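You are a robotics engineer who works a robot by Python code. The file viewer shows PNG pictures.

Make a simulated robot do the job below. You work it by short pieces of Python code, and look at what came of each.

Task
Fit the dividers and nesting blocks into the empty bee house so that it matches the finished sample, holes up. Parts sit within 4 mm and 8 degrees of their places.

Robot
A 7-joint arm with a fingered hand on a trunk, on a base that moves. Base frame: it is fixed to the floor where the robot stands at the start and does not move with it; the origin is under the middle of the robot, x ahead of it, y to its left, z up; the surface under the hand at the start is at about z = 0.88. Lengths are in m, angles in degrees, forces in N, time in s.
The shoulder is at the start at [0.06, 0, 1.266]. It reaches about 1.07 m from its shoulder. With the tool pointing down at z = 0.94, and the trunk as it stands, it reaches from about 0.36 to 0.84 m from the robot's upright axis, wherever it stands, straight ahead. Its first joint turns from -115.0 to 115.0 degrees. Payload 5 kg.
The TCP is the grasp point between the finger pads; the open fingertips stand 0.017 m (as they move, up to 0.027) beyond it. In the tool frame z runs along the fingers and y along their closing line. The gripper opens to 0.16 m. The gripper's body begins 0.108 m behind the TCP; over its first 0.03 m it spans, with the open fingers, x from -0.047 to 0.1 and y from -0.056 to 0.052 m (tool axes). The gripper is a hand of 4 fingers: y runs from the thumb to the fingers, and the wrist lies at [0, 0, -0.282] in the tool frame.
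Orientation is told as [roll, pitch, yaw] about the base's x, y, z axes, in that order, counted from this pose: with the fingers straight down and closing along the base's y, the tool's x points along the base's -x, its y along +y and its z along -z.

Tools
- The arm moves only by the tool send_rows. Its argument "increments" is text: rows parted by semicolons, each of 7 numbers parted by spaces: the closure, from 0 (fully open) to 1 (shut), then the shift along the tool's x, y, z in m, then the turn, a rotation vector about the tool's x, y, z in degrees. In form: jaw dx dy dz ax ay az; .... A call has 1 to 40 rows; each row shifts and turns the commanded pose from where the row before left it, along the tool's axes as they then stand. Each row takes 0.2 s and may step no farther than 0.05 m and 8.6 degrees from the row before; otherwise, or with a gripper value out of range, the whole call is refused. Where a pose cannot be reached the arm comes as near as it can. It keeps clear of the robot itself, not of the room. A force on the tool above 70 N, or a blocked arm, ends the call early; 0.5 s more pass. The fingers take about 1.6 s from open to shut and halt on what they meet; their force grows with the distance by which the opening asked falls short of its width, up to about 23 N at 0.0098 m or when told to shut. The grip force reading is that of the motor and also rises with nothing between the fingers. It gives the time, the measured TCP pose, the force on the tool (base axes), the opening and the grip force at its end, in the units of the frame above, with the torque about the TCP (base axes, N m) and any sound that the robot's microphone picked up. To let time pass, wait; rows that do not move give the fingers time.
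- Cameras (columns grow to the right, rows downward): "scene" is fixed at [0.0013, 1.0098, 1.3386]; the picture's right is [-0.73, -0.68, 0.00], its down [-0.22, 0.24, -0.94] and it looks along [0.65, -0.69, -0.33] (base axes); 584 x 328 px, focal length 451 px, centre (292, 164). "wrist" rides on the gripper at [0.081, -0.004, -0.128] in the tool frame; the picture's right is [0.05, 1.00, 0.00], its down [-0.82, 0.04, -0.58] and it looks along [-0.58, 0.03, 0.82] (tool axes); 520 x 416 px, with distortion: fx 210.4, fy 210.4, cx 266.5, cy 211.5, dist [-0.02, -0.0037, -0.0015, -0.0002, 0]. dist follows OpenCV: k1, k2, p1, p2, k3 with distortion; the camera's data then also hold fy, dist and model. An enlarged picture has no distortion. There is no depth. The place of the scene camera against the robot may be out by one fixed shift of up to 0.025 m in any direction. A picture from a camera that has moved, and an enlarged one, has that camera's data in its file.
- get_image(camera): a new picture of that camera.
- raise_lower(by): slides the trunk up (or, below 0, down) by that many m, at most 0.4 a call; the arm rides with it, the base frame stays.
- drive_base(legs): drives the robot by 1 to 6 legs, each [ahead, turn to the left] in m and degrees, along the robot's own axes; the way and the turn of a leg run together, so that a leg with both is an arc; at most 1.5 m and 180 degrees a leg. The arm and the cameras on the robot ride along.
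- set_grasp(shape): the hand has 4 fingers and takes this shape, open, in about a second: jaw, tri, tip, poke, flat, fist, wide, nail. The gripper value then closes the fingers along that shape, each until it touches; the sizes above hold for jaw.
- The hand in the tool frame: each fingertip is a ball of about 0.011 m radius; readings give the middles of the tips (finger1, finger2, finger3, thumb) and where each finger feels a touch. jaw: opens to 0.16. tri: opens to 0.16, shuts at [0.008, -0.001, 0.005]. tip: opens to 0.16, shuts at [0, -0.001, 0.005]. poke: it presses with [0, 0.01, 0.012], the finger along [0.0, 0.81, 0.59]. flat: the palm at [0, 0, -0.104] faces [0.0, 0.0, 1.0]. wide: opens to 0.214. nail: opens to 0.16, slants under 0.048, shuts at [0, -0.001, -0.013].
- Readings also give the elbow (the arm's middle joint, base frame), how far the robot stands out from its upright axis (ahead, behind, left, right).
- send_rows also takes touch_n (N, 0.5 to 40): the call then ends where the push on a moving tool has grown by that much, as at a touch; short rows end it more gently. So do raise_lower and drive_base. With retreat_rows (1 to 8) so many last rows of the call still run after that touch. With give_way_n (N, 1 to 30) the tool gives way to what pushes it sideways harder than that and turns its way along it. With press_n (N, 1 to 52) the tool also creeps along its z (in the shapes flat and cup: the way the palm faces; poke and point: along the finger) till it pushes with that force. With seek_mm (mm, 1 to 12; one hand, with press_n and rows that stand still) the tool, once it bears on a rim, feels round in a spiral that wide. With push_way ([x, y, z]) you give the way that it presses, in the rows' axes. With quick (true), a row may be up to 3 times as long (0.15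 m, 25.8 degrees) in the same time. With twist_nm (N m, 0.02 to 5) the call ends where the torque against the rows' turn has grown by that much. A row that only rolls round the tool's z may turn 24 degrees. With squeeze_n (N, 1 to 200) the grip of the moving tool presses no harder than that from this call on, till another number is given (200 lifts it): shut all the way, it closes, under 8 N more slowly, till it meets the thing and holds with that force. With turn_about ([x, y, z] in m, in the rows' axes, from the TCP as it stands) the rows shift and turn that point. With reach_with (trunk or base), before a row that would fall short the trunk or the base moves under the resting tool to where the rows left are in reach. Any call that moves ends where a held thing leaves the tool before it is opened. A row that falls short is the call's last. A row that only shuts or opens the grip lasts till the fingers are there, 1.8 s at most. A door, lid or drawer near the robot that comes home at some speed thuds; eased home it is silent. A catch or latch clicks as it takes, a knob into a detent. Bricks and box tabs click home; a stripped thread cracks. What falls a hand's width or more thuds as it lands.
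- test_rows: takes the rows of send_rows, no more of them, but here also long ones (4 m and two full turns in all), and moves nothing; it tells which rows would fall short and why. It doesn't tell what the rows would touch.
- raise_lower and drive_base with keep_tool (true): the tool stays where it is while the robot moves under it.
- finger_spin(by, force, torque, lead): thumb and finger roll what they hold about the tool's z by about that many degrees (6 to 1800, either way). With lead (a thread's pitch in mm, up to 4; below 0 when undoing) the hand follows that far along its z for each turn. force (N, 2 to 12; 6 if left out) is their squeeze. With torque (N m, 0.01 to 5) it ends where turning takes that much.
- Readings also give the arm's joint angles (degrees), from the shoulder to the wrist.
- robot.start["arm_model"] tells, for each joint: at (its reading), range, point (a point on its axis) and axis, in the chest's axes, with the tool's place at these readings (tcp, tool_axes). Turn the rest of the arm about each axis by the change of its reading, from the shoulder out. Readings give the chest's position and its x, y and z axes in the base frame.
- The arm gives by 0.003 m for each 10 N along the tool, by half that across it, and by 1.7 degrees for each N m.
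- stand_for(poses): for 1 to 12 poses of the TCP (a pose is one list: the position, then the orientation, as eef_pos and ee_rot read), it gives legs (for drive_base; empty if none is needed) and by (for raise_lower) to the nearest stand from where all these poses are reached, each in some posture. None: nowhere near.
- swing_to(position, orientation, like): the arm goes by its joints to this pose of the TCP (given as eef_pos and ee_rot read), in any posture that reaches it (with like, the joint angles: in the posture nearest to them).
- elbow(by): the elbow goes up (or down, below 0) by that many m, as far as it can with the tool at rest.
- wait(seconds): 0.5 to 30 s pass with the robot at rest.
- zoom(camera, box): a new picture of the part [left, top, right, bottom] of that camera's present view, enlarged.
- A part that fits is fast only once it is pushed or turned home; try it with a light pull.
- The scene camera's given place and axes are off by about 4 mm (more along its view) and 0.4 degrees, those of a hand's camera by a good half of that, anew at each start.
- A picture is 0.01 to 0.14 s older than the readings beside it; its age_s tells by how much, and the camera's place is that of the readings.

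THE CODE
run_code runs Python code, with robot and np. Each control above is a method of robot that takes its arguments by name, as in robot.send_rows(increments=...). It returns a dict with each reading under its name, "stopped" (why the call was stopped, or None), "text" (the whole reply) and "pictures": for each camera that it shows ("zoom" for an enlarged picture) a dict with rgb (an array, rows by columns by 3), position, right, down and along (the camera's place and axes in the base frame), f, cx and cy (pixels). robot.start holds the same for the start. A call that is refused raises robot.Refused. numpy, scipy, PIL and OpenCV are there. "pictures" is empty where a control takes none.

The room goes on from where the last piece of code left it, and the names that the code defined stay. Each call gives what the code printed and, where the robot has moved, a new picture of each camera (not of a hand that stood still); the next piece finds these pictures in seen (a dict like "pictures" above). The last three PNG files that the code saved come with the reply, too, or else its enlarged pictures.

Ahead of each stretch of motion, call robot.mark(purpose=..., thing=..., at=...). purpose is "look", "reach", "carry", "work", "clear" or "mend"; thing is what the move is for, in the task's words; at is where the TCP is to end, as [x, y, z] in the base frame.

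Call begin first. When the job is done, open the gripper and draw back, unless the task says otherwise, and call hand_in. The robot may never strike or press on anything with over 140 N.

Request:
begin()

```text
The code runs in /workdir/runs/start0.
time: 0.0
eef_pos: [0.5222, 0.0062, 1.2357]
ee_rot: [0.0, 0.0, 0.1]
ft_force: [-0.7, 0.3, 0.2]
wrist_torque: [0.04, -0.04, 0.01]
gripper_width: 0.1598
finger_force: 0.2
shape: jaw
fingertips: [[0.0298, 0.0906, 0.0073], [0.0008, 0.09, 0.0068], [-0.0309, 0.09, 0.0073], [0.0008, -0.092, 0.0039]]
joint angles: [8.8, 7.5, 10.3, 107.2, -23.2, 77.3, -109.8]
elbow: [0.1467, -0.0064, 1.6434]
trunk travel left (down, up): [-0.875, 0.115]
robot x, y, heading: [0.0047, -0.0007, -0.0]
stands out: [0.581, 0.302, 0.345, 0.345]
chest position: [0.0006, 0.001, 1.2664]
chest axes: [[1.0, 0.0, 0.0], [0.0, 1.0, -0.0001], [0.0, 0.0001, 1.0]]
at 0 s; pictures: scene, wrist
```

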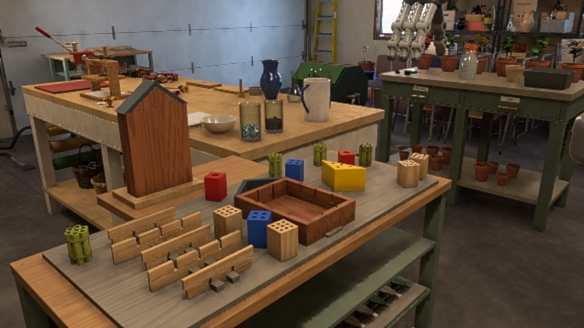

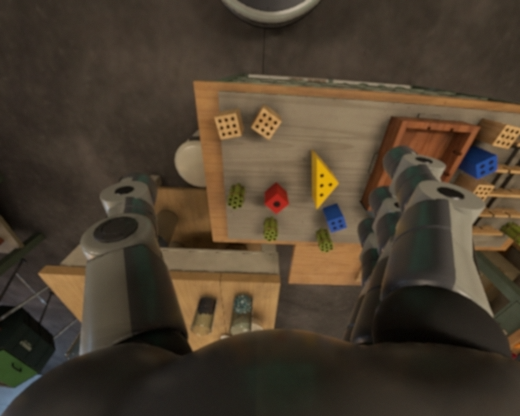

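```python
import numpy as np
from PIL import Image
print(robot.start.keys())
for k,v in robot.start.items():
    if k not in('pictures','text'): print(k, v)
for c,p in robot.start['pictures'].items():
    print(c,{k:v for k,v in p.items() if k!='rgb'})
z=robot.zoom(camera='scene',box=[40,70,300,320])
print({k:v for k,v in z['pictures']['zoom'].items() if k!='rgb'}, z['pictures']['zoom']['rgb'].shape)
z=robot.zoom(camera='scene',box=[190,120,450,280])
z=robot.zoom(camera='wrist',box=[180,60,520,300])
```

```text
dict_keys(['stopped', 'text', 'time', 'eef_pos', 'ee_rot', 'ft_force', 'wrist_torque', 'gripper_width', 'finger_force', 'shape', 'fingertips', 'joint angles', 'elbow', 'trunk travel left (down, up)', 'robot x, y, heading', 'stands out', 'chest position', 'chest axes', 'pictures', 'arm_model'])
stopped None
time 0.0
eef_pos [0.5222, 0.0062, 1.2357]
ee_rot [0.0, 0.0, 0.1]
ft_force [-0.7, 0.3, 0.2]
wrist_torque [0.04, -0.04, 0.01]
gripper_width 0.1598
finger_force 0.2
shape jaw
fingertips [[0.0298, 0.0906, 0.0073], [0.0008, 0.09, 0.0068], [-0.0309, 0.09, 0.0073], [0.0008, -0.092, 0.0039]]
joint angles [8.8, 7.5, 10.3, 107.2, -23.2, 77.3, -109.8]
elbow [0.1467, -0.0064, 1.6434]
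trunk travel left (down, up) [-0.875, 0.115]
robot x, y, heading [0.0047, -0.0007, -0.0]
stands out [0.581, 0.302, 0.345, 0.345]
chest position [0.0006, 0.001, 1.2664]
chest axes [[1.0, 0.0, 0.0], [0.0, 1.0, -0.0001], [0.0, 0.0001, 1.0]]
arm_model {'at': [8.79, 7.47, 10.29, 107.22, -23.25, 77.25, -109.75], 'range': [[-112.0, 112.0], [-18.0, 155.0], [-147.0, 147.0], [2.0, 147.0], [-164.0, 164.0], [-164.0, 164.0], [-172.0, 172.0]], 'point': [[0.06, -0.0001, -0.0999], [0.06, -0.0001, 0.0001], [0.0748, -0.0024, 0.1151], [0.1488, -0.0067, 0.3786], [0.2796, -0.0031, 0.3623], [0.5226, 0.0055, 0.2512], [0.5226, 0.0055, 0.1812]], 'axis': [[0.0, 0.0001, -1.0], [0.1528, 0.9883, 0.0001], [0.1284, -0.0199, 0.9915], [-0.0248, 0.9994, 0.0233], [0.909, 0.0323, -0.4156], [0.2927, 0.815, -0.5001], [0.0001, 0.0001, -1.0]], 'slides': [False, False, False, False, False, False, False], 'tcp': [0.5226, 0.0056, -0.0305], 'tool_axes': [[-1.0, 0.0, -0.0001], [0.0, 1.0, 0.0001], [0.0001, 0.0001, -1.0]]}
scene {'position': array([1.3000e-03, 1.0098e+00, 1.3386e+00]), 'right': array([-0.73  , -0.6834,  0.    ]), 'down': array([-0.2248,  0.2401, -0.9444]), 'along': array([ 0.6454, -0.6894, -0.3289]), 'f': 450.6, 'cx': 292.0, 'cy': 164.0, 'age_s': 0.097}
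wrist {'position': array([0.4419, 0.0021, 1.3632]), 'right': array([-0.0523,  0.9987, -0.0011]), 'down': array([0.8149, 0.0433, 0.578 ]), 'along': array([ 0.5773,  0.0294, -0.8161]), 'f': 210.4, 'cx': 266.5, 'cy': 211.5, 'fy': 210.4, 'dist': array([-0.02  , -0.0037, -0.0015, -0.0002,  0.    ]), 'model': 'radial', 'age_s': 0.096}
{'position': array([1.3000e-03, 1.0098e+00, 1.3386e+00]), 'right': array([-0.73  , -0.6834,  0.    ]), 'down': array([-0.2248,  0.2401, -0.9444]), 'along': array([ 0.6454, -0.6894, -0.3289]), 'f': 591.2, 'cx': 383.1, 'cy': 123.3, 'age_s': 0.097} (328, 584, 3)
at 0 s; pictures: 002_zoom.png, 003_zoom.png, 004_zoom.png
```

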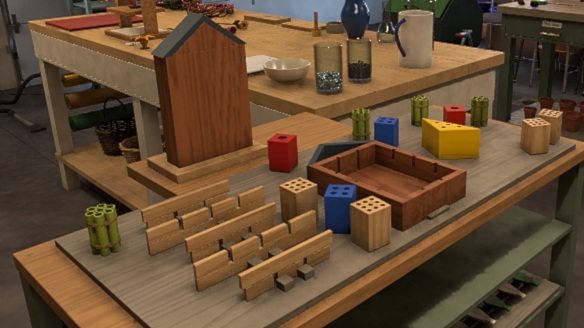

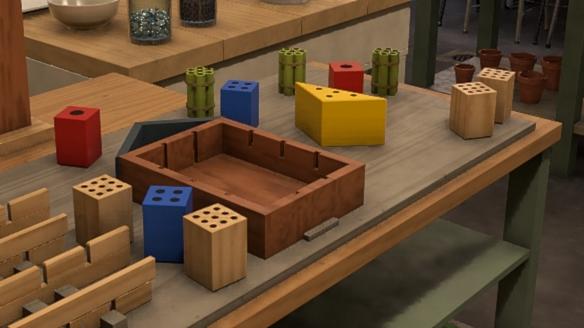

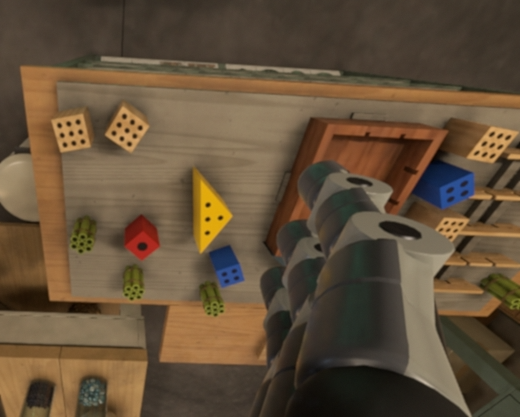

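```python
import cv2
def zz(cam,box,name,scale=2):
    z=robot.zoom(camera=cam,box=box)['pictures']['zoom']
    im=Image.fromarray(z['rgb']); im=im.resize((int(im.width*scale),int(im.height*scale)),Image.LANCZOS); im.save(name)
    return z
Z={}
Z['a']=zz('scene',[90,195,270,305],'a.png')
Z['b']=zz('scene',[225,165,365,250],'b.png')
Z['c']=zz('scene',[80,70,260,230],'c.png')
```

```text
at 0 s; pictures: a.png, b.png, c.png
```

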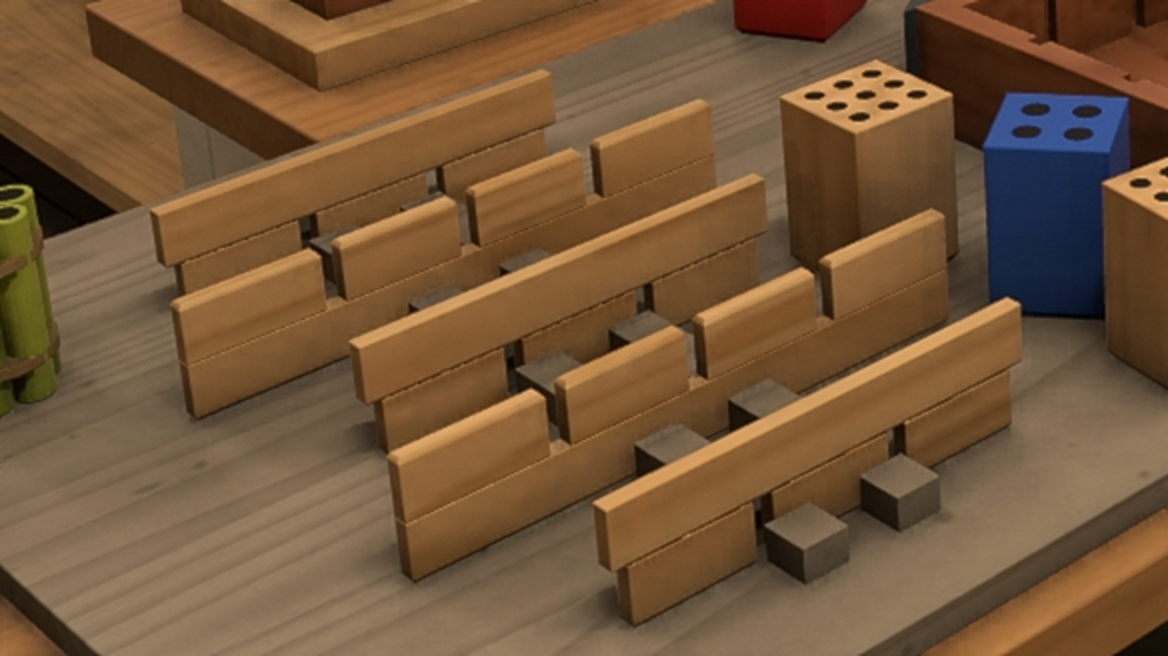

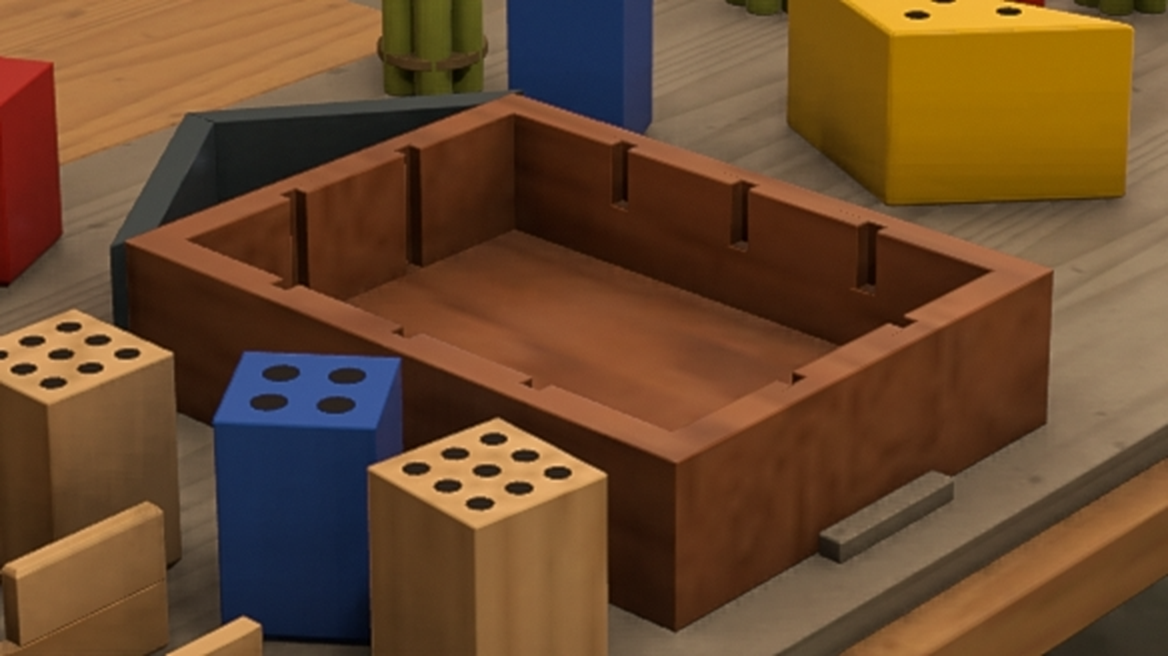

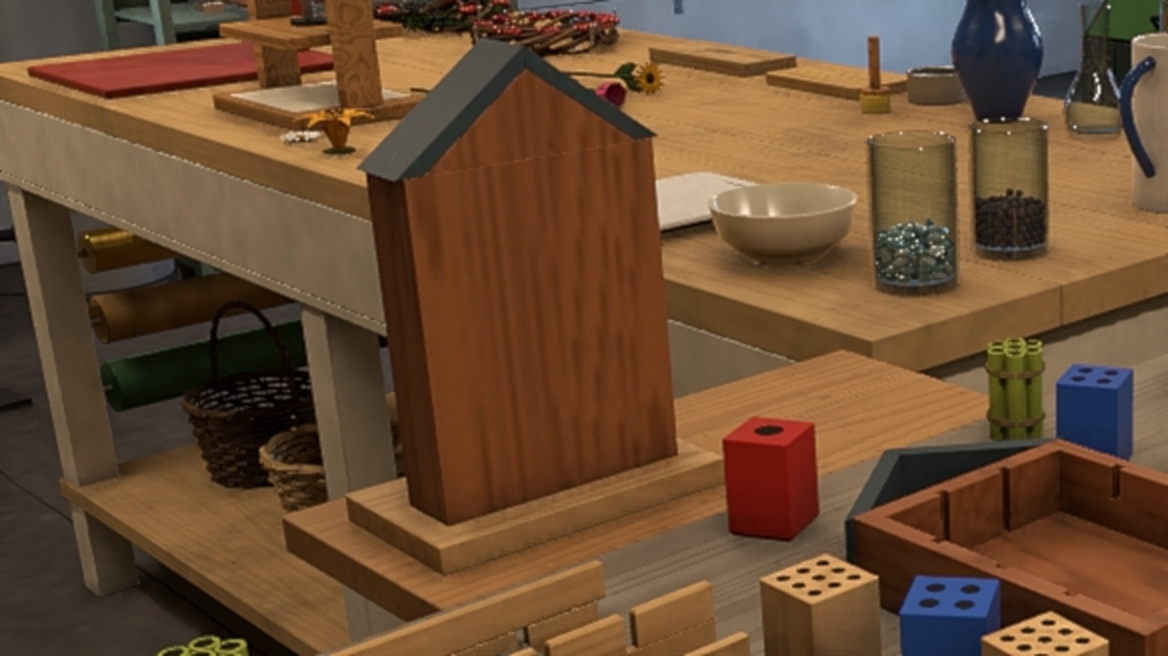

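```python
def ray(p,u,v):
    if 'dist' in p and p['dist'] is not None and np.any(p['dist']):
        K=np.array([[p['f'],0,p['cx']],[0,p.get('fy',p['f']),p['cy']],[0,0,1.]])
        x,y=cv2.undistortPointsIter(np.array([[[u,v]]],float),K,np.array(p['dist'],float),None,None,(3,50,1e-9))[0,0]
    else:
        x=(u-p['cx'])/p['f']; y=(v-p['cy'])/p.get('fy',p['f'])
    d=np.array(p['right'])*x+np.array(p['down'])*y+np.array(p['along'])
    return np.array(p['position'],float),d/np.linalg.norm(d)
def onz(p,u,v,z):
    o,d=ray(p,u,v); return o+d*(z-o[2])/d[2]
def proj(p,P):
    P=np.atleast_2d(np.array(P,float))-np.array(p['position'])
    x=P@np.array(p['right']); y=P@np.array(p['down']); w=P@np.array(p['along'])
    x=x/w;y=y/w
    if 'dist' in p and p['dist'] is not None:
        k1,k2,p1,p2,k3=p['dist']; r2=x*x+y*y; s=1+k1*r2+k2*r2*r2+k3*r2**3
        x,y=x*s+2*p1*x*y+p2*(r2+2*x*x), y*s+p1*(r2+2*y*y)+2*p2*x*y
    return np.c_[x*p['f']+p['cx'],y*p.get('fy',p['f'])+p['cy']]
def tri(*obs):
    A=np.zeros((3,3));b=np.zeros(3);R=[]
    for p,u,v in obs:
        o,d=ray(p,u,v);M=np.eye(3)-np.outer(d,d);A+=M;b+=M@o;R.append((M,o))
    X=np.linalg.solve(A,b)
    return X,[float(np.linalg.norm(M@(X-o))) for M,o in R]
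np.set_printoptions(precision=4,suppress=True,linewidth=160)
S0=robot.start['pictures']['scene'];W0=robot.start['pictures']['wrist']
for k in Z: print(k,{kk:v for kk,v in Z[k].items() if kk in('f','cx','cy')})
b=Z['b'];a=Z['a'];c=Z['c']
print('house near bottom corners',onz(b,677/2,630/2,.88),onz(b,1046/2,423/2,.88))
for zt in(.925,.93):
  print(zt,[onz(b,u/2,v/2,zt) for u,v in[(677,462),(1053,271),(520,96),(127,243)]])
print('sample',[onz(c,u/2,v/2,.895) for u,v in[(447,524),(677,455),(411,505)]])
print('sample base',[onz(c,u/2,v/2,.88) for u,v in[(445,572),(349,519),(723,482)]])
print('dividers',[onz(a,u/2,v/2,.88) for u,v in[(635,624),(1011,425),(415,580),(947,320),(197,417)]])
Z['d']=zz('wrist',[200,90,360,260],'d.png')
Z['e']=zz('wrist',[370,100,520,260],'e.png')
Z['f']=zz('scene',[255,130,435,210],'f.png')
```

```text
a {'f': 1343.6, 'cx': 626.0, 'cy': -92.4}
b {'f': 1738.7, 'cx': 280.4, 'cy': -3.9}
c {'f': 923.7, 'cx': 542.1, 'cy': 192.7}
house near bottom corners [0.5308 0.3995 0.88  ] [0.5317 0.2333 0.88  ]
0.925 [array([0.5364, 0.3939, 0.925 ]), array([0.537 , 0.2259, 0.925 ]), array([0.751 , 0.2289, 0.925 ]), array([0.7516, 0.3985, 0.925 ])]
0.93 [array([0.53  , 0.4013, 0.93  ]), array([0.5305, 0.2354, 0.93  ]), array([0.7419, 0.2383, 0.93  ]), array([0.7426, 0.4058, 0.93  ])]
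sample [array([0.9782, 0.5263, 0.895 ]), array([0.9723, 0.3651, 0.895 ]), array([1.0213, 0.5266, 0.895 ])]
sample base [array([0.9474, 0.5464, 0.88  ]), array([1.0631, 0.5479, 0.88  ]), array([0.9425, 0.3512, 0.88  ])]
dividers [array([0.5588, 0.6656, 0.88  ]), array([0.5584, 0.5255, 0.88  ]), array([0.6219, 0.6966, 0.88  ]), array([0.6227, 0.4965, 0.88  ]), array([0.7495, 0.6981, 0.88  ])]
at 0 s; pictures: d.png, e.png, f.png
```

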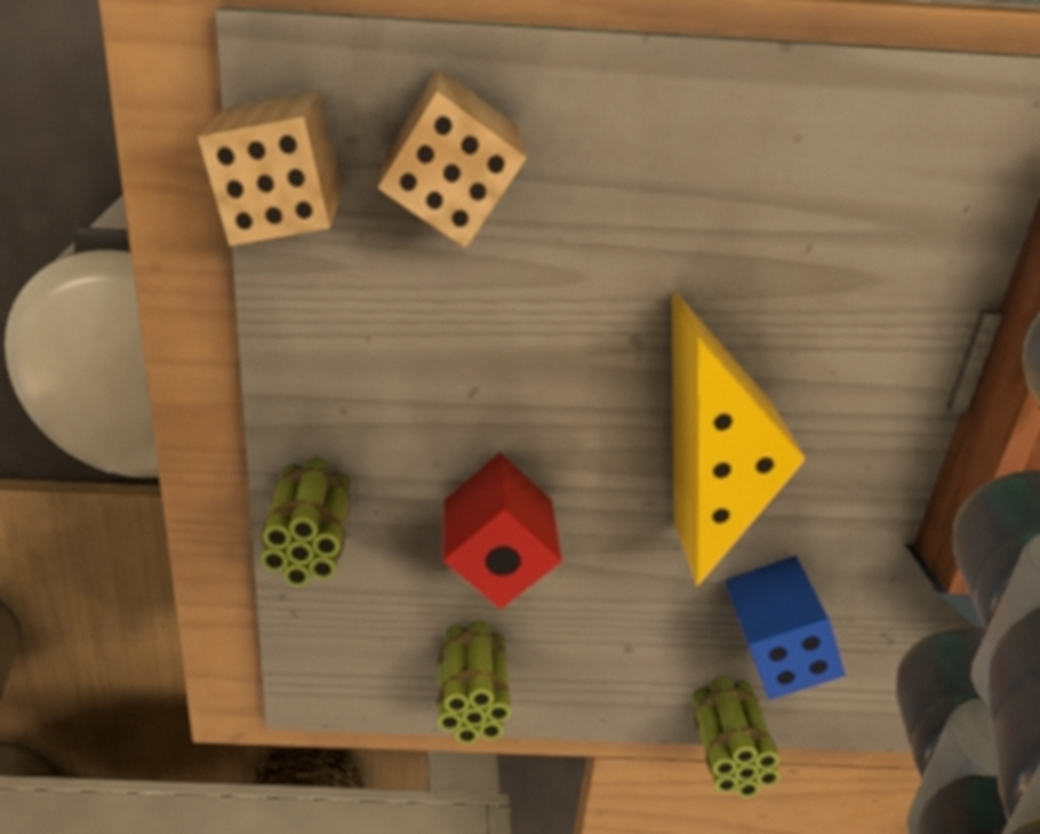

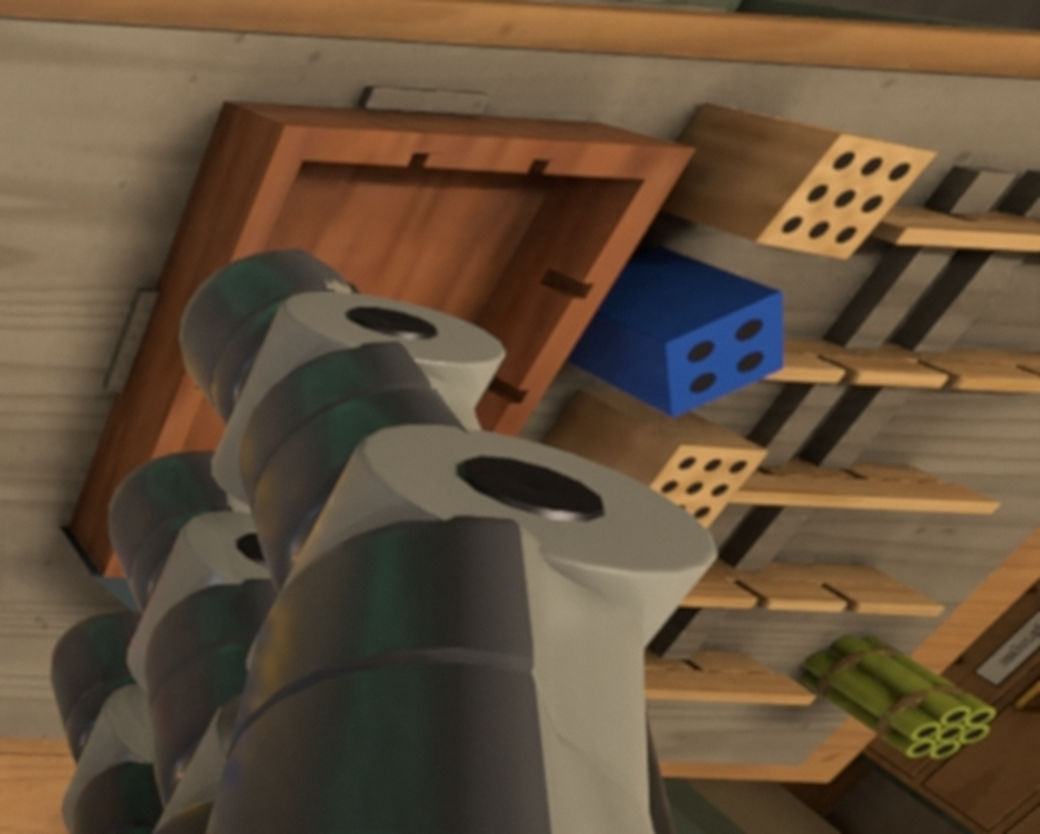

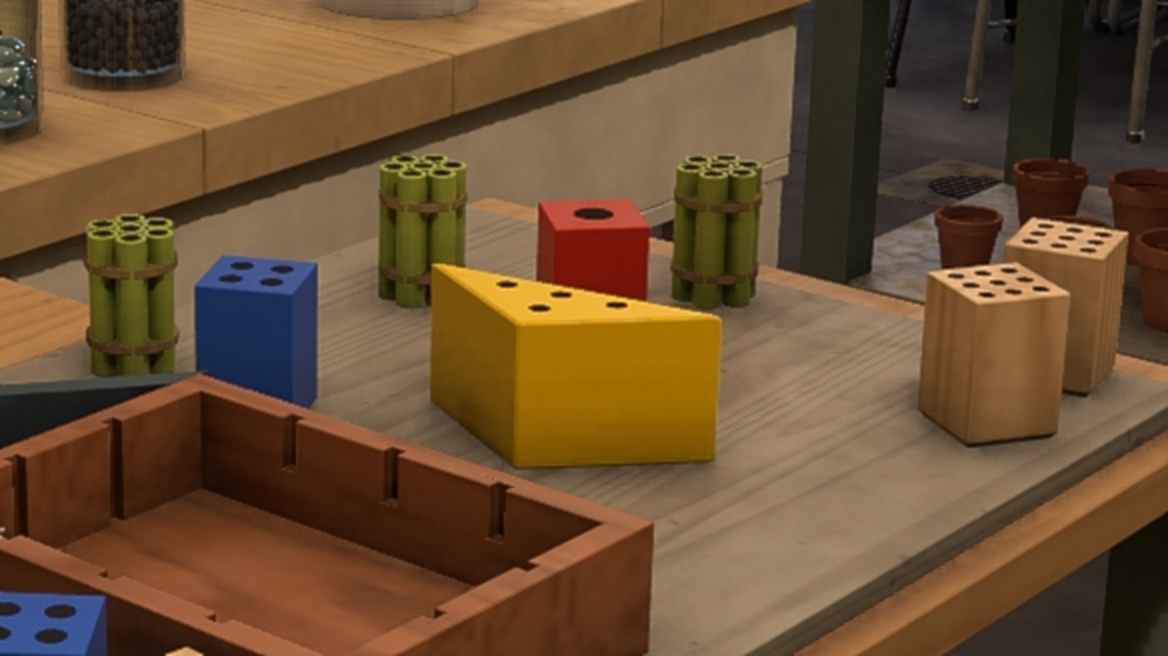

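```python
d,e,f=Z['d'],Z['e'],Z['f']
print('house corner tri', tri((b,677/2,462/2),(e,693/2,148/2)), tri((b,1053/2,271/2),(e,287/2,125/2)), tri((b,1046/2,423/2),(e,224/2,103/2)))
print('yellow', tri((f,518/2,324/2),(d,805/2,458/2)), tri((f,432/2,264/2),(d,698/2,585/2)),tri((f,721/2,318/2),(d,698/2,335/2)))
print('red',tri((f,593/2,213/2),(d,503/2,561/2)))
print('wood',tri((f,997/2,279/2),(d,452/2,173/2)),tri((f,1067/2,235/2),(d,265/2,183/2)), tri((b,487/2,470/2),(e,846/2,198/2)))
print('table edge',[onz(W0,u,v,.87) for u,v in[(194,82),(519,103),(213,242)]])
print('ext',[onz(W0,u,v,.87) for u,v in[(289,284),(358,286),(294,246)]])
print('big table',[onz(W0,u,v,.9) for u,v in[(279,282),(40,268),(275,330)]])
print('big table', tri((W0,279,282),(c,872/2,343/2)))
print('base front',[onz(W0,284,26,zz_) for zz_ in(0.1,.2,.3,.4)])
print('shelf',[onz(W0,330,80,zz_) for zz_ in(0.2,.4,.6,.75)])
print('ext scene',[onz(c,u/2,v/2,.87) for u,v in[(283,516),(842,350),(985,392),(440,608)]])
for y in (0.445,):
    o,dd=ray(c,527/2,50/2); print('apex',o+dd*(0.975-o[0])/dd[0])
Z['g']=zz('scene',[0,160,460,328],'g.png')
Z['h']=zz('wrist',[200,0,400,110],'h.png')
```

```text
house corner tri (array([0.5144, 0.4211, 0.9437]), [0.00143618079241089, 0.0014361807924104881]) (array([0.5138, 0.2628, 0.9448]), [0.0018629036438827932, 0.00186290364388286]) (array([0.5146, 0.2625, 0.8976]), [0.002522891446942705, 0.0025228914469427846])
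yellow (array([0.6445, 0.1679, 0.9578]), [0.000868379922731886, 0.0008683799227321422]) (array([0.7151, 0.1339, 0.9573]), [0.0007590436481729471, 0.0007590436481726135]) (array([0.591 , 0.1099, 0.958 ]), [0.0008212301918154487, 0.0008212301918156027])
red (array([0.7049, 0.0389, 0.9592]), [0.0009123533348878324, 0.0009123533348878301])
wood (array([0.5321, 0.0057, 0.9616]), [0.0013141658089571918, 0.0013141658089573136]) (array([ 0.5392, -0.064 ,  0.9616]), [0.00145740111196634, 0.0014574011119662753]) (array([0.5263, 0.4763, 0.9578]), [0.0012576497142327036, 0.0012576497142329508])
table edge [array([ 0.4797, -0.1426,  0.87  ]), array([0.4731, 0.5557, 0.87  ]), array([ 0.9198, -0.1453,  0.87  ])]
ext [array([1.1252, 0.1235, 0.87  ]), array([1.1256, 0.3924, 0.87  ]), array([0.9235, 0.1165, 0.87  ])]
big table [array([1.0739, 0.0792, 0.9   ]), array([ 1.0543, -0.7569,  0.9   ]), array([1.4287, 0.0922, 0.9   ])]
big table (array([1.1055, 0.0831, 0.8768]), [7.642185768316127e-05, 7.6421857682902e-05])
base front [array([0.2939, 0.0734, 0.1   ]), array([0.3056, 0.0677, 0.2   ]), array([0.3173, 0.0621, 0.3   ]), array([0.3291, 0.0564, 0.4   ])]
shelf [array([0.4893, 0.304 , 0.2   ]), array([0.4811, 0.2521, 0.4   ]), array([0.473 , 0.2002, 0.6   ]), array([0.4669, 0.1612, 0.75  ])]
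ext scene [array([1.1218, 0.5644, 0.87  ]), array([1.1252, 0.0985, 0.87  ]), array([0.9656, 0.0905, 0.87  ]), array([0.9252, 0.5629, 0.87  ])]
apex [0.975  0.4438 1.1695]
at 0 s; pictures: g.png, h.png
```

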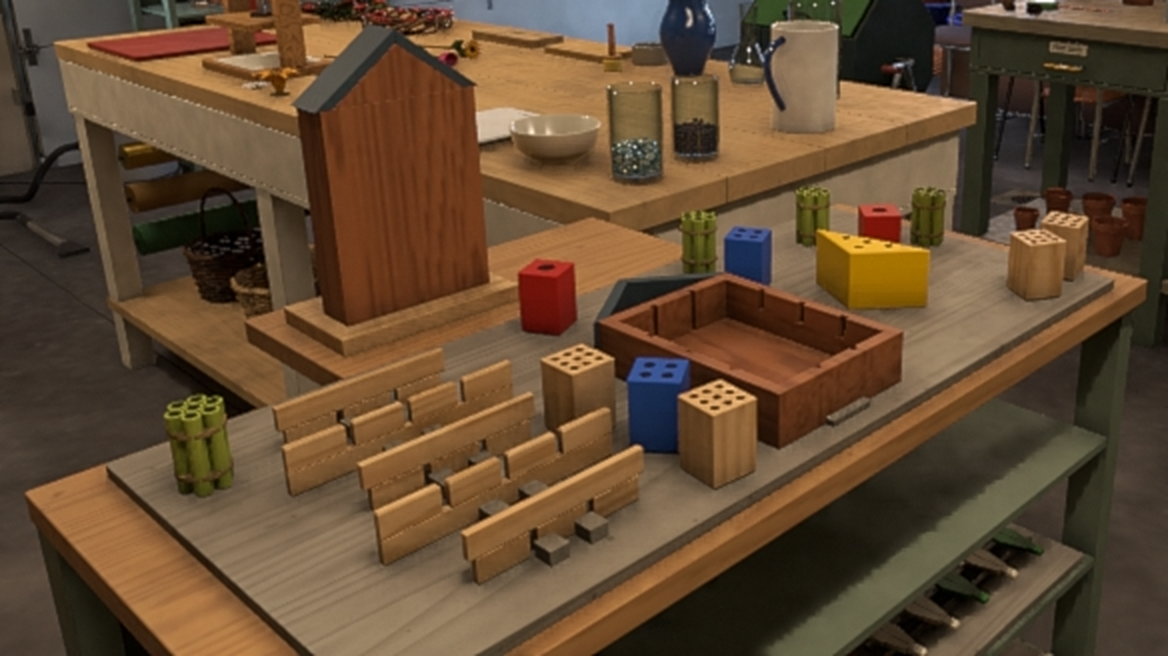

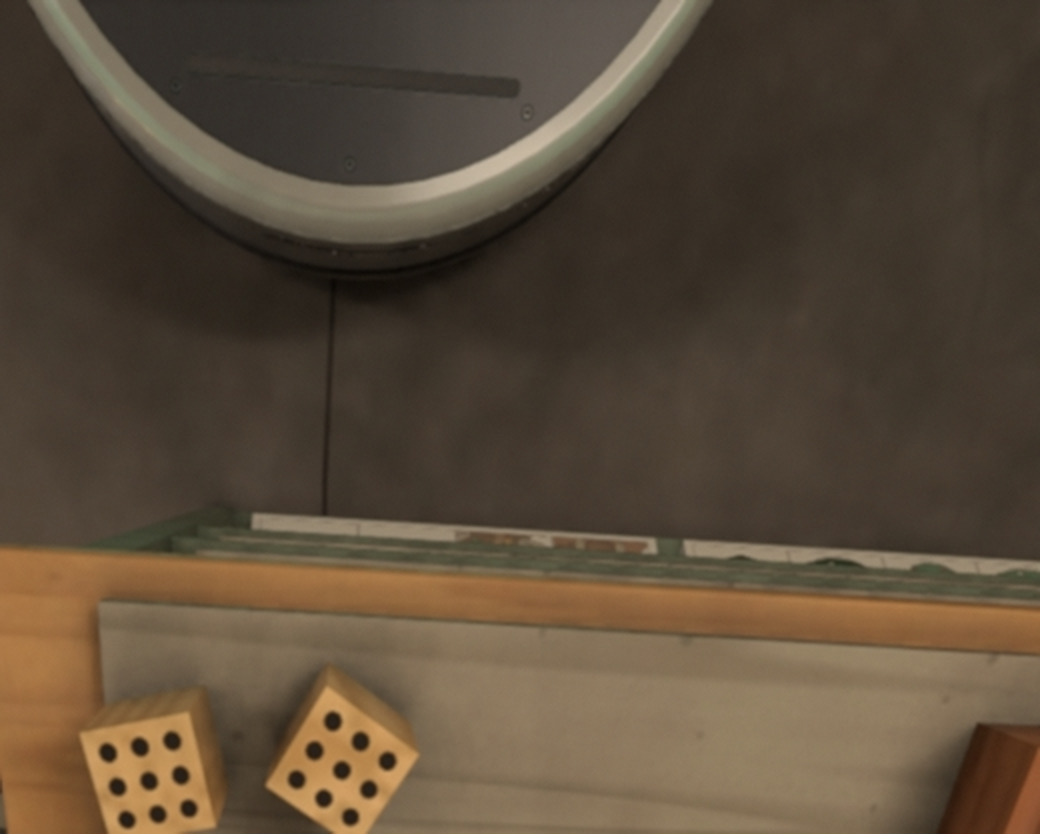

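```python
from scipy.spatial.transform import Rotation as Rot, Slerp
R0=np.diag([-1.,1,-1])
def Rof(rpy): return Rot.from_euler('xyz',rpy,degrees=True).as_matrix()@R0
def rpyof(R): return Rot.from_matrix(R@R0.T).as_euler('xyz',degrees=True)
h=Z['h']
for zb in(.25,.35):
    print([onz(h,u/2,v/2,zb)[:2] for u,v in[(30,0),(130,140),(250,225),(370,245),(500,215),(620,120),(712,0)]])
def rows_between(poses,jaws):
    out=[]
    for (p0,Ra),(p1,Rb),j in zip(poses[:-1],poses[1:],jaws):
        dp=Ra.T@(p1-p0); rv=Rot.from_matrix(Ra.T@Rb).as_rotvec(degrees=True)
        out.append('%.4f %.5f %.5f %.5f %.3f %.3f %.3f'%(j,*dp,*rv))
    return '; '.join(out)
p0=np.array(robot.start['eef_pos']);Ra=Rof(robot.start['ee_rot'])
B=np.array([0.135,0.36,0])
def look_pose(w,th,yaw=-180):
    R=Rot.from_euler('y',-th,degrees=True).as_matrix()@Rof([0,0,yaw])
    return np.array(w)+R[:,2]*0.282,R
for wx in(.93,.945,.955):
    p,R=look_pose([wx,.42,1.44],32)
    poses=[(p0,Ra),(p0+[.1,0,.03],Rof([0,0,-90])),(p-B,R)]
    print(wx,p,rpyof(R),robot.test_rows(increments=rows_between(poses,[0,0]))['text'])
L=[list(look_pose([.95,.42,1.44],32)[0])+list(rpyof(look_pose([.95,.42,1.44],32)[1]))]
L+=[[x,y,.95,0,0,-90] for x,y in[(.54,-.06),(.8,0),(.8,.78),(.55,.34),(.53,.48)]]
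print(robot.stand_for(poses=L))
```

```text
[array([ 0.1873, -0.2357]), array([ 0.2552, -0.1691]), array([ 0.2978, -0.079 ]), array([0.3045, 0.0149]), array([0.282 , 0.1142]), array([0.2255, 0.1964]), array([0.1621, 0.2495])]
[array([ 0.2102, -0.2144]), array([ 0.272 , -0.1537]), array([ 0.3107, -0.0717]), array([0.3168, 0.0138]), array([0.2964, 0.1042]), array([0.2449, 0.1789]), array([0.1872, 0.2272])]
0.93 [1.0794 0.42   1.2009] [  0.  32. 180.] every row is in reach
fingertips at the last pose, as now bent (base frame): [[0.974, -0.031, 1.21], [0.949, -0.031, 1.195], [0.923, -0.031, 1.179], [0.947, 0.151, 1.197]]
0.945 [1.0944 0.42   1.2009] [  0.  32. 180.] every row is in reach
fingertips at the last pose, as now bent (base frame): [[0.989, -0.031, 1.21], [0.964, -0.031, 1.195], [0.938, -0.031, 1.179], [0.962, 0.151, 1.197]]
0.955 [1.1044 0.42   1.2009] [  0.  32. 180.] every row is in reach
fingertips at the last pose, as now bent (base frame): [[0.999, -0.031, 1.21], [0.974, -0.031, 1.195], [0.948, -0.031, 1.179], [0.972, 0.151, 1.197]]
{'stopped': None, 'text': 'legs: None\nby: None', 'legs': None, 'by': None, 'pictures': {}}
at 0 s; pictures: scene, wrist
```

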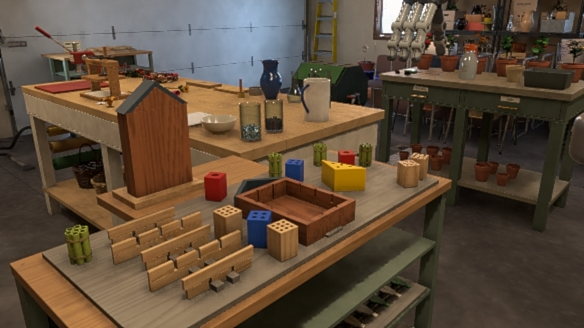

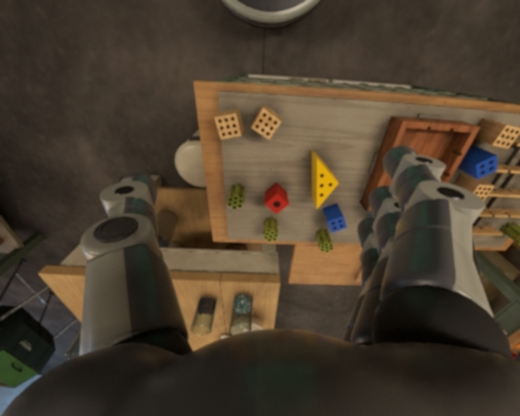

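```python
for l in L: print(np.round(l,3),robot.stand_for(poses=[list(map(float,l))])['text'].replace('\n',' '))
print(robot.stand_for(poses=L[1:])['text'])
for x,y in[(.54,-.06),(.8,0),(.8,.78),(.55,.34),(.53,.48),(.8,.35)]:
  for yaw in(0,-90,-180):
    poses=[(p0,Ra),(p0+[0,0,-.1],Rof([0,0,yaw/2])),(np.array([x,y,.95])-B,Rof([0,0,yaw]))]
    print(x,y,yaw,robot.test_rows(increments=rows_between(poses,[0,0]))['text'].split('\nfingertips')[0])
```

```text
[  1.099   0.42    1.201   0.     32.    180.   ] legs: [[0.0, 71.6], [0.4743, 0.0], [0.0, -71.6]] by: 0.1
[  0.54  -0.06   0.95   0.     0.   -90.  ] legs: [] by: 0.0
[  0.8    0.     0.95   0.     0.   -90.  ] legs: [[0.15, 0.0]] by: 0.0
[  0.8    0.78   0.95   0.     0.   -90.  ] legs: [[0.0, 76.0], [0.6185, 0.0], [0.0, -76.0]] by: 0.0
[  0.55   0.34   0.95   0.     0.   -90.  ] legs: [] by: 0.0
[  0.53   0.48   0.95   0.     0.   -90.  ] legs: [[0.075, 0.0]] by: 0.0
legs: [[0.0, 68.2], [0.4039, 0.0], [0.0, -68.2]]
by: 0.0
0.54 -0.06 0 every row is in reach
0.54 -0.06 -90 every row is in reach
0.54 -0.06 -180 every row is in reach
0.8 0 0 every row is in reach
0.8 0 -90 every row is in reach
0.8 0 -180 every row is in reach
0.8 0.78 0 every row is in reach
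0.8 0.78 -90 every row is in reach
0.8 0.78 -180 every row is in reach
0.55 0.34 0 every row is in reach
0.55 0.34 -90 every row is in reach
0.55 0.34 -180 every row is in reach
0.53 0.48 0 every row is in reach
0.53 0.48 -90 every row is in reach
0.53 0.48 -180 every row is in reach
0.8 0.35 0 every row is in reach
0.8 0.35 -90 every row is in reach
0.8 0.35 -180 every row is in reach
at 0 s; pictures: scene, wrist
```

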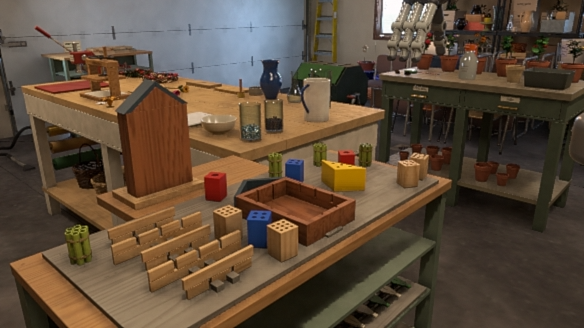

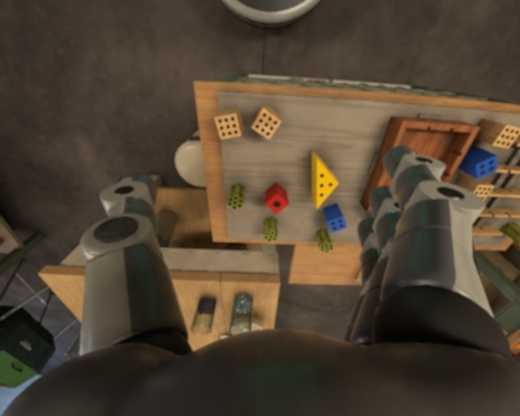

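```python
import pickle, os
def mosaic(cam,box,k=4):
    W,H=(520,416) if cam=='wrist' else (584,328)
    tw,th=W/k,H/k
    nx=max(1,int(np.ceil((box[2]-box[0]-tw)/(tw*0.88)-1e-9))+1); ny=max(1,int(np.ceil((box[3]-box[1]-th)/(th*0.88)-1e-9))+1)
    xs=np.linspace(box[0],box[2]-tw,nx) if nx>1 else [min(max(0,(box[0]+box[2]-tw)/2),W-tw)]
    ys=np.linspace(box[1],box[3]-th,ny) if ny>1 else [min(max(0,(box[1]+box[3]-th)/2),H-th)]
    T=[robot.zoom(camera=cam,box=[float(x),float(y),float(x+tw),float(y+th)])['pictures']['zoom'] for y in ys for x in xs]
    F=float(np.mean([t['f'] for t in T]))
    x0=min(-t['cx']/t['f'] for t in T);x1=max((W-1-t['cx'])/t['f'] for t in T)
    y0=min(-t['cy']/t['f'] for t in T);y1=max((H-1-t['cy'])/t['f'] for t in T)
    cx,cy=-x0*F,-y0*F; w,hh=int((x1-x0)*F)+1,int((y1-y0)*F)+1
    acc=np.zeros((hh,w,3));ws=np.zeros((hh,w))
    wy,wx=np.mgrid[0:H,0:W]; wt=(np.minimum(np.minimum(wx,W-1-wx),np.minimum(wy,H-1-wy)).clip(0,20)+0.01).astype(np.float32)
    for t in T:
        s=F/t['f']; M=np.array([[s,0,cx-s*t['cx']],[0,s,cy-s*t['cy']]])
        im=cv2.warpAffine(t['rgb'].astype(np.float32),M,(w,hh),flags=cv2.INTER_CUBIC,borderMode=cv2.BORDER_REPLICATE); ww=cv2.warpAffine(wt,M,(w,hh))
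        acc+=im*ww[...,None];ws+=ww
    out={kk:np.array(T[0][kk]) for kk in('position','right','down','along')}
    out.update(rgb=(acc/np.maximum(ws,1e-6)[...,None]).clip(0,255).astype(np.uint8),f=F,cx=cx,cy=cy,tiles=[{kk:v for kk,v in t.items() if kk!='rgb'} for t in T])
    return out
def save(p,name,scale=1,crop=None):
    im=Image.fromarray(p['rgb'] if isinstance(p,dict) else p)
    if crop: im=im.crop(crop)
    if scale!=1: im=im.resize((int(im.width*scale),int(im.height*scale)),Image.LANCZOS)
    im.save(name)
V={}
V['w0']=mosaic('wrist',[190,70,520,290],4); V['w0']['read']={k:v for k,v in robot.start.items() if k not in('pictures','text')}
V['s0']=mosaic('scene',[30,70,460,328],4)
print(V['w0']['rgb'].shape,V['s0']['rgb'].shape,[(t['f'],t['cx'],t['cy']) for t in V['w0']['tiles']], V['w0']['tiles'][0])
save(V['w0'],'w0.png');save(V['s0'],'s0.png')
robot.mark(purpose='reach',thing='stand in front of the bee house, with the dividers, blocks and sample in reach',at=[0.657,0.367,1.236])
r=robot.drive_base(legs=[[0,80],[0.295,0],[0.1187,-80]])
print(r['text'])
```

```text
(910, 1331, 3) (1032, 1720, 3) [(832.8, 306.0, 565.5), (819.0, -91.4, 562.6), (755.8, -447.1, 544.7), (838.1, 306.1, 334.4), (826.4, -92.3, 333.4), (774.0, -457.9, 328.2), (836.9, 306.0, 102.0), (824.1, -92.0, 101.8), (770.5, -455.8, 104.1)] {'position': array([0.4419, 0.0021, 1.3632]), 'right': array([-0.0523,  0.9987, -0.0011]), 'down': array([0.8149, 0.0433, 0.578 ]), 'along': array([ 0.5773,  0.0294, -0.8161]), 'f': 832.8, 'cx': 306.0, 'cy': 565.5, 'age_s': 0.096}
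time: 8.9
eef_pos: [0.6565, 0.3805, 1.2358]
ee_rot: [0.1, 0.0, 1.3]
ft_force: [1.2, -0.1, 0.9]
wrist_torque: [-0.02, -0.04, -0.05]
gripper_width: 0.1598
finger_force: 0.1
shape: jaw
fingertips: [[0.0303, 0.09, 0.0063], [-0.0006, 0.0901, 0.0065], [-0.03, 0.0902, 0.0067], [0.0008, -0.092, 0.0039]]
joint angles: [8.8, 7.5, 10.3, 107.2, -23.3, 77.3, -109.8]
elbow: [0.2817, 0.3587, 1.6441]
trunk travel left (down, up): [-0.875, 0.115]
robot x, y, heading: [0.1339, 0.36, 1.4]
stands out: [0.581, 0.302, 0.345, 0.345]
chest position: [0.1331, 0.3625, 1.2654]
chest axes: [[0.9997, 0.0225, 0.0001], [-0.0225, 0.9997, -0.0003], [-0.0001, 0.0003, 1.0]]
at 9 s; pictures: scene, wrist, w0.png, s0.png
```

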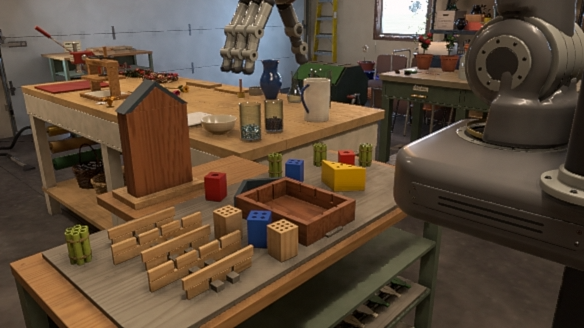

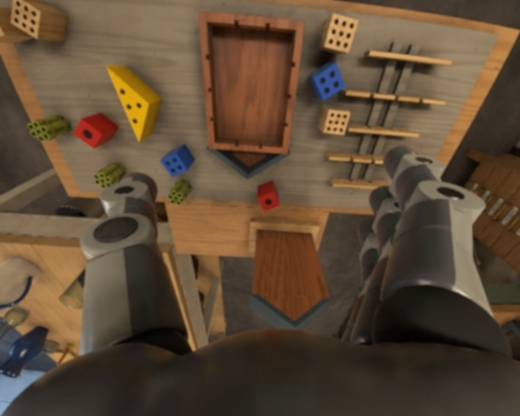

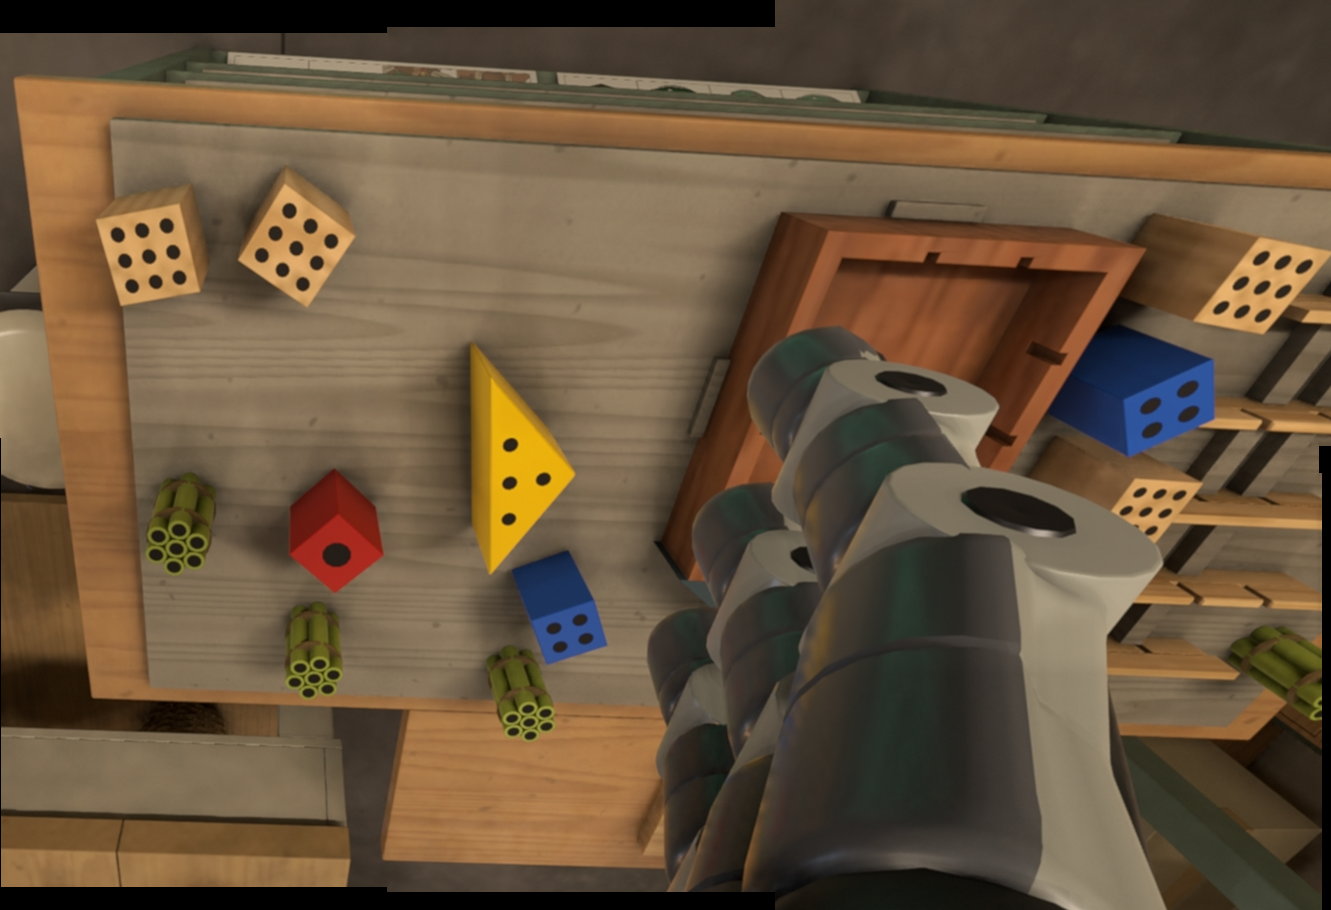

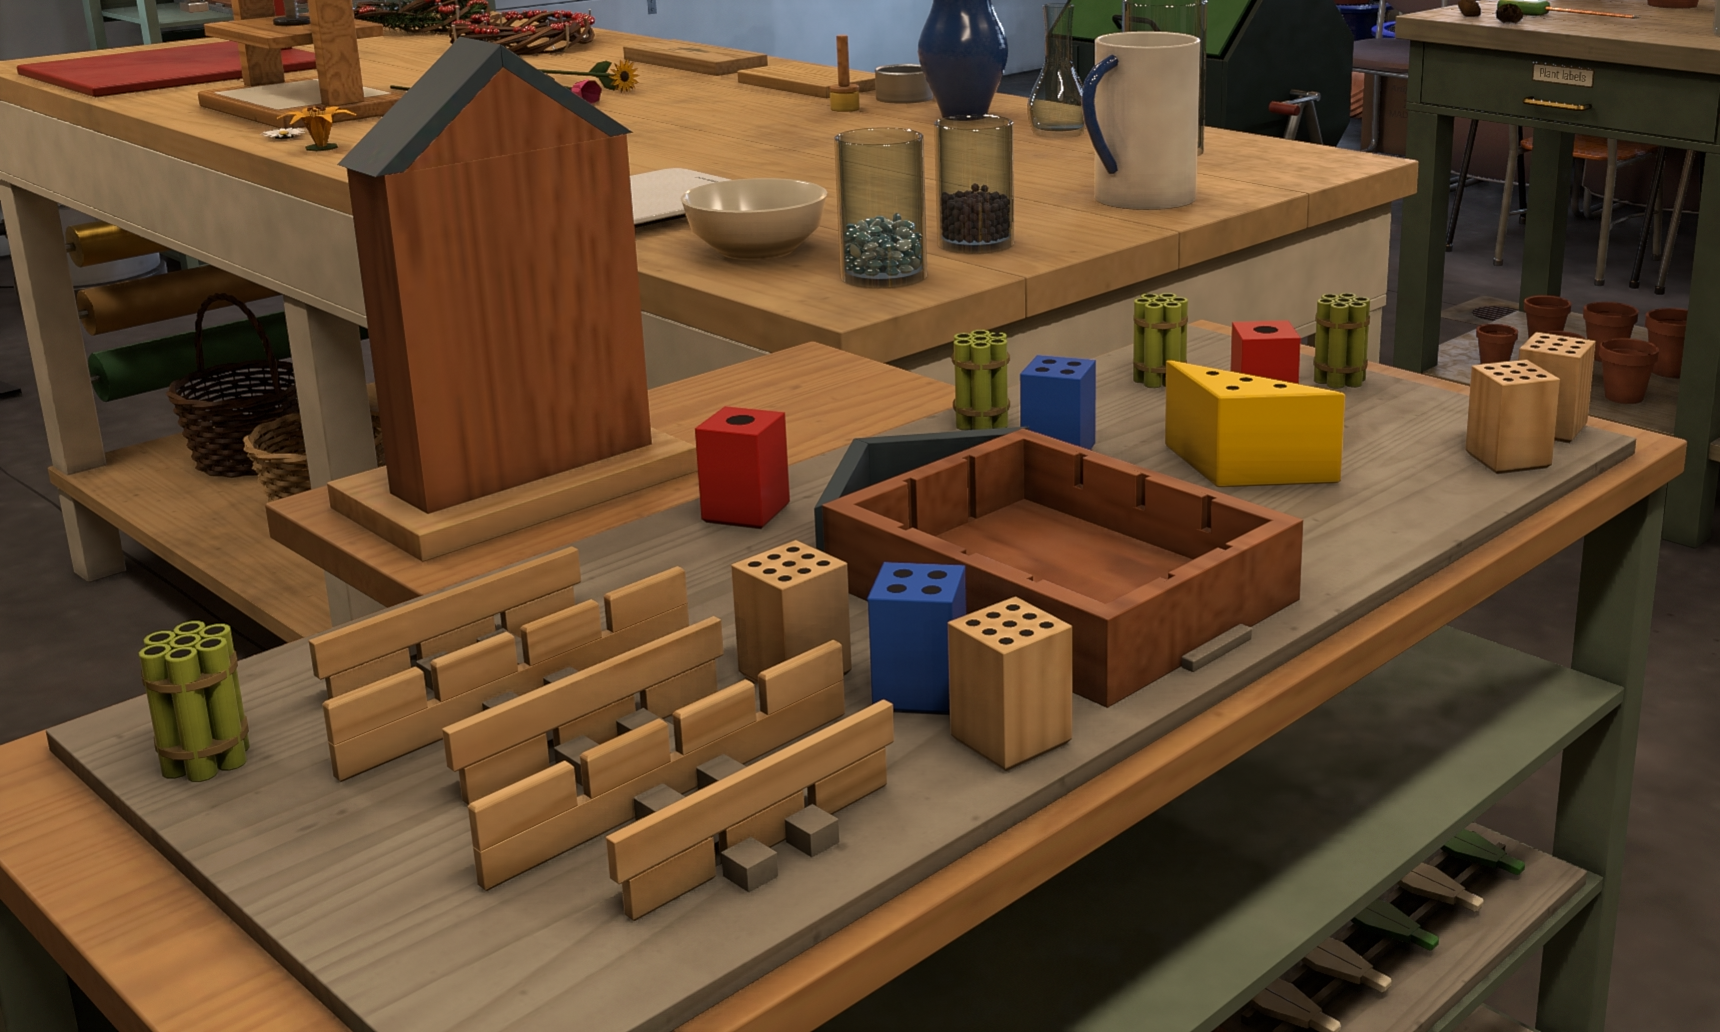

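```python
def rd(r): return {k:v for k,v in r.items() if k not in('pictures','text')}
last=r
V['w1']=mosaic('wrist',[0,0,520,330],4); V['w1']['read']=rd(r)
print(V['w1']['rgb'].shape,V['w1']['f'],V['w1']['cx'],V['w1']['cy'],V['w1']['position'])
save(V['w1'],'w1.png')
V['w1h']=mosaic('wrist',[190,0,470,215],6)
print(V['w1h']['rgb'].shape,V['w1h']['f'],V['w1h']['cx'],V['w1h']['cy'])
save(V['w1h'],'w1h.png')
```

```text
(1360, 2147, 3) 787.95 1105.7738242041871 876.0774734728994 [0.5744 0.3738 1.3635]
(1314, 1707, 3) 1209.6062499999998 459.09917228597755 1287.5108615293902
at 9 s; pictures: w1h.png
```

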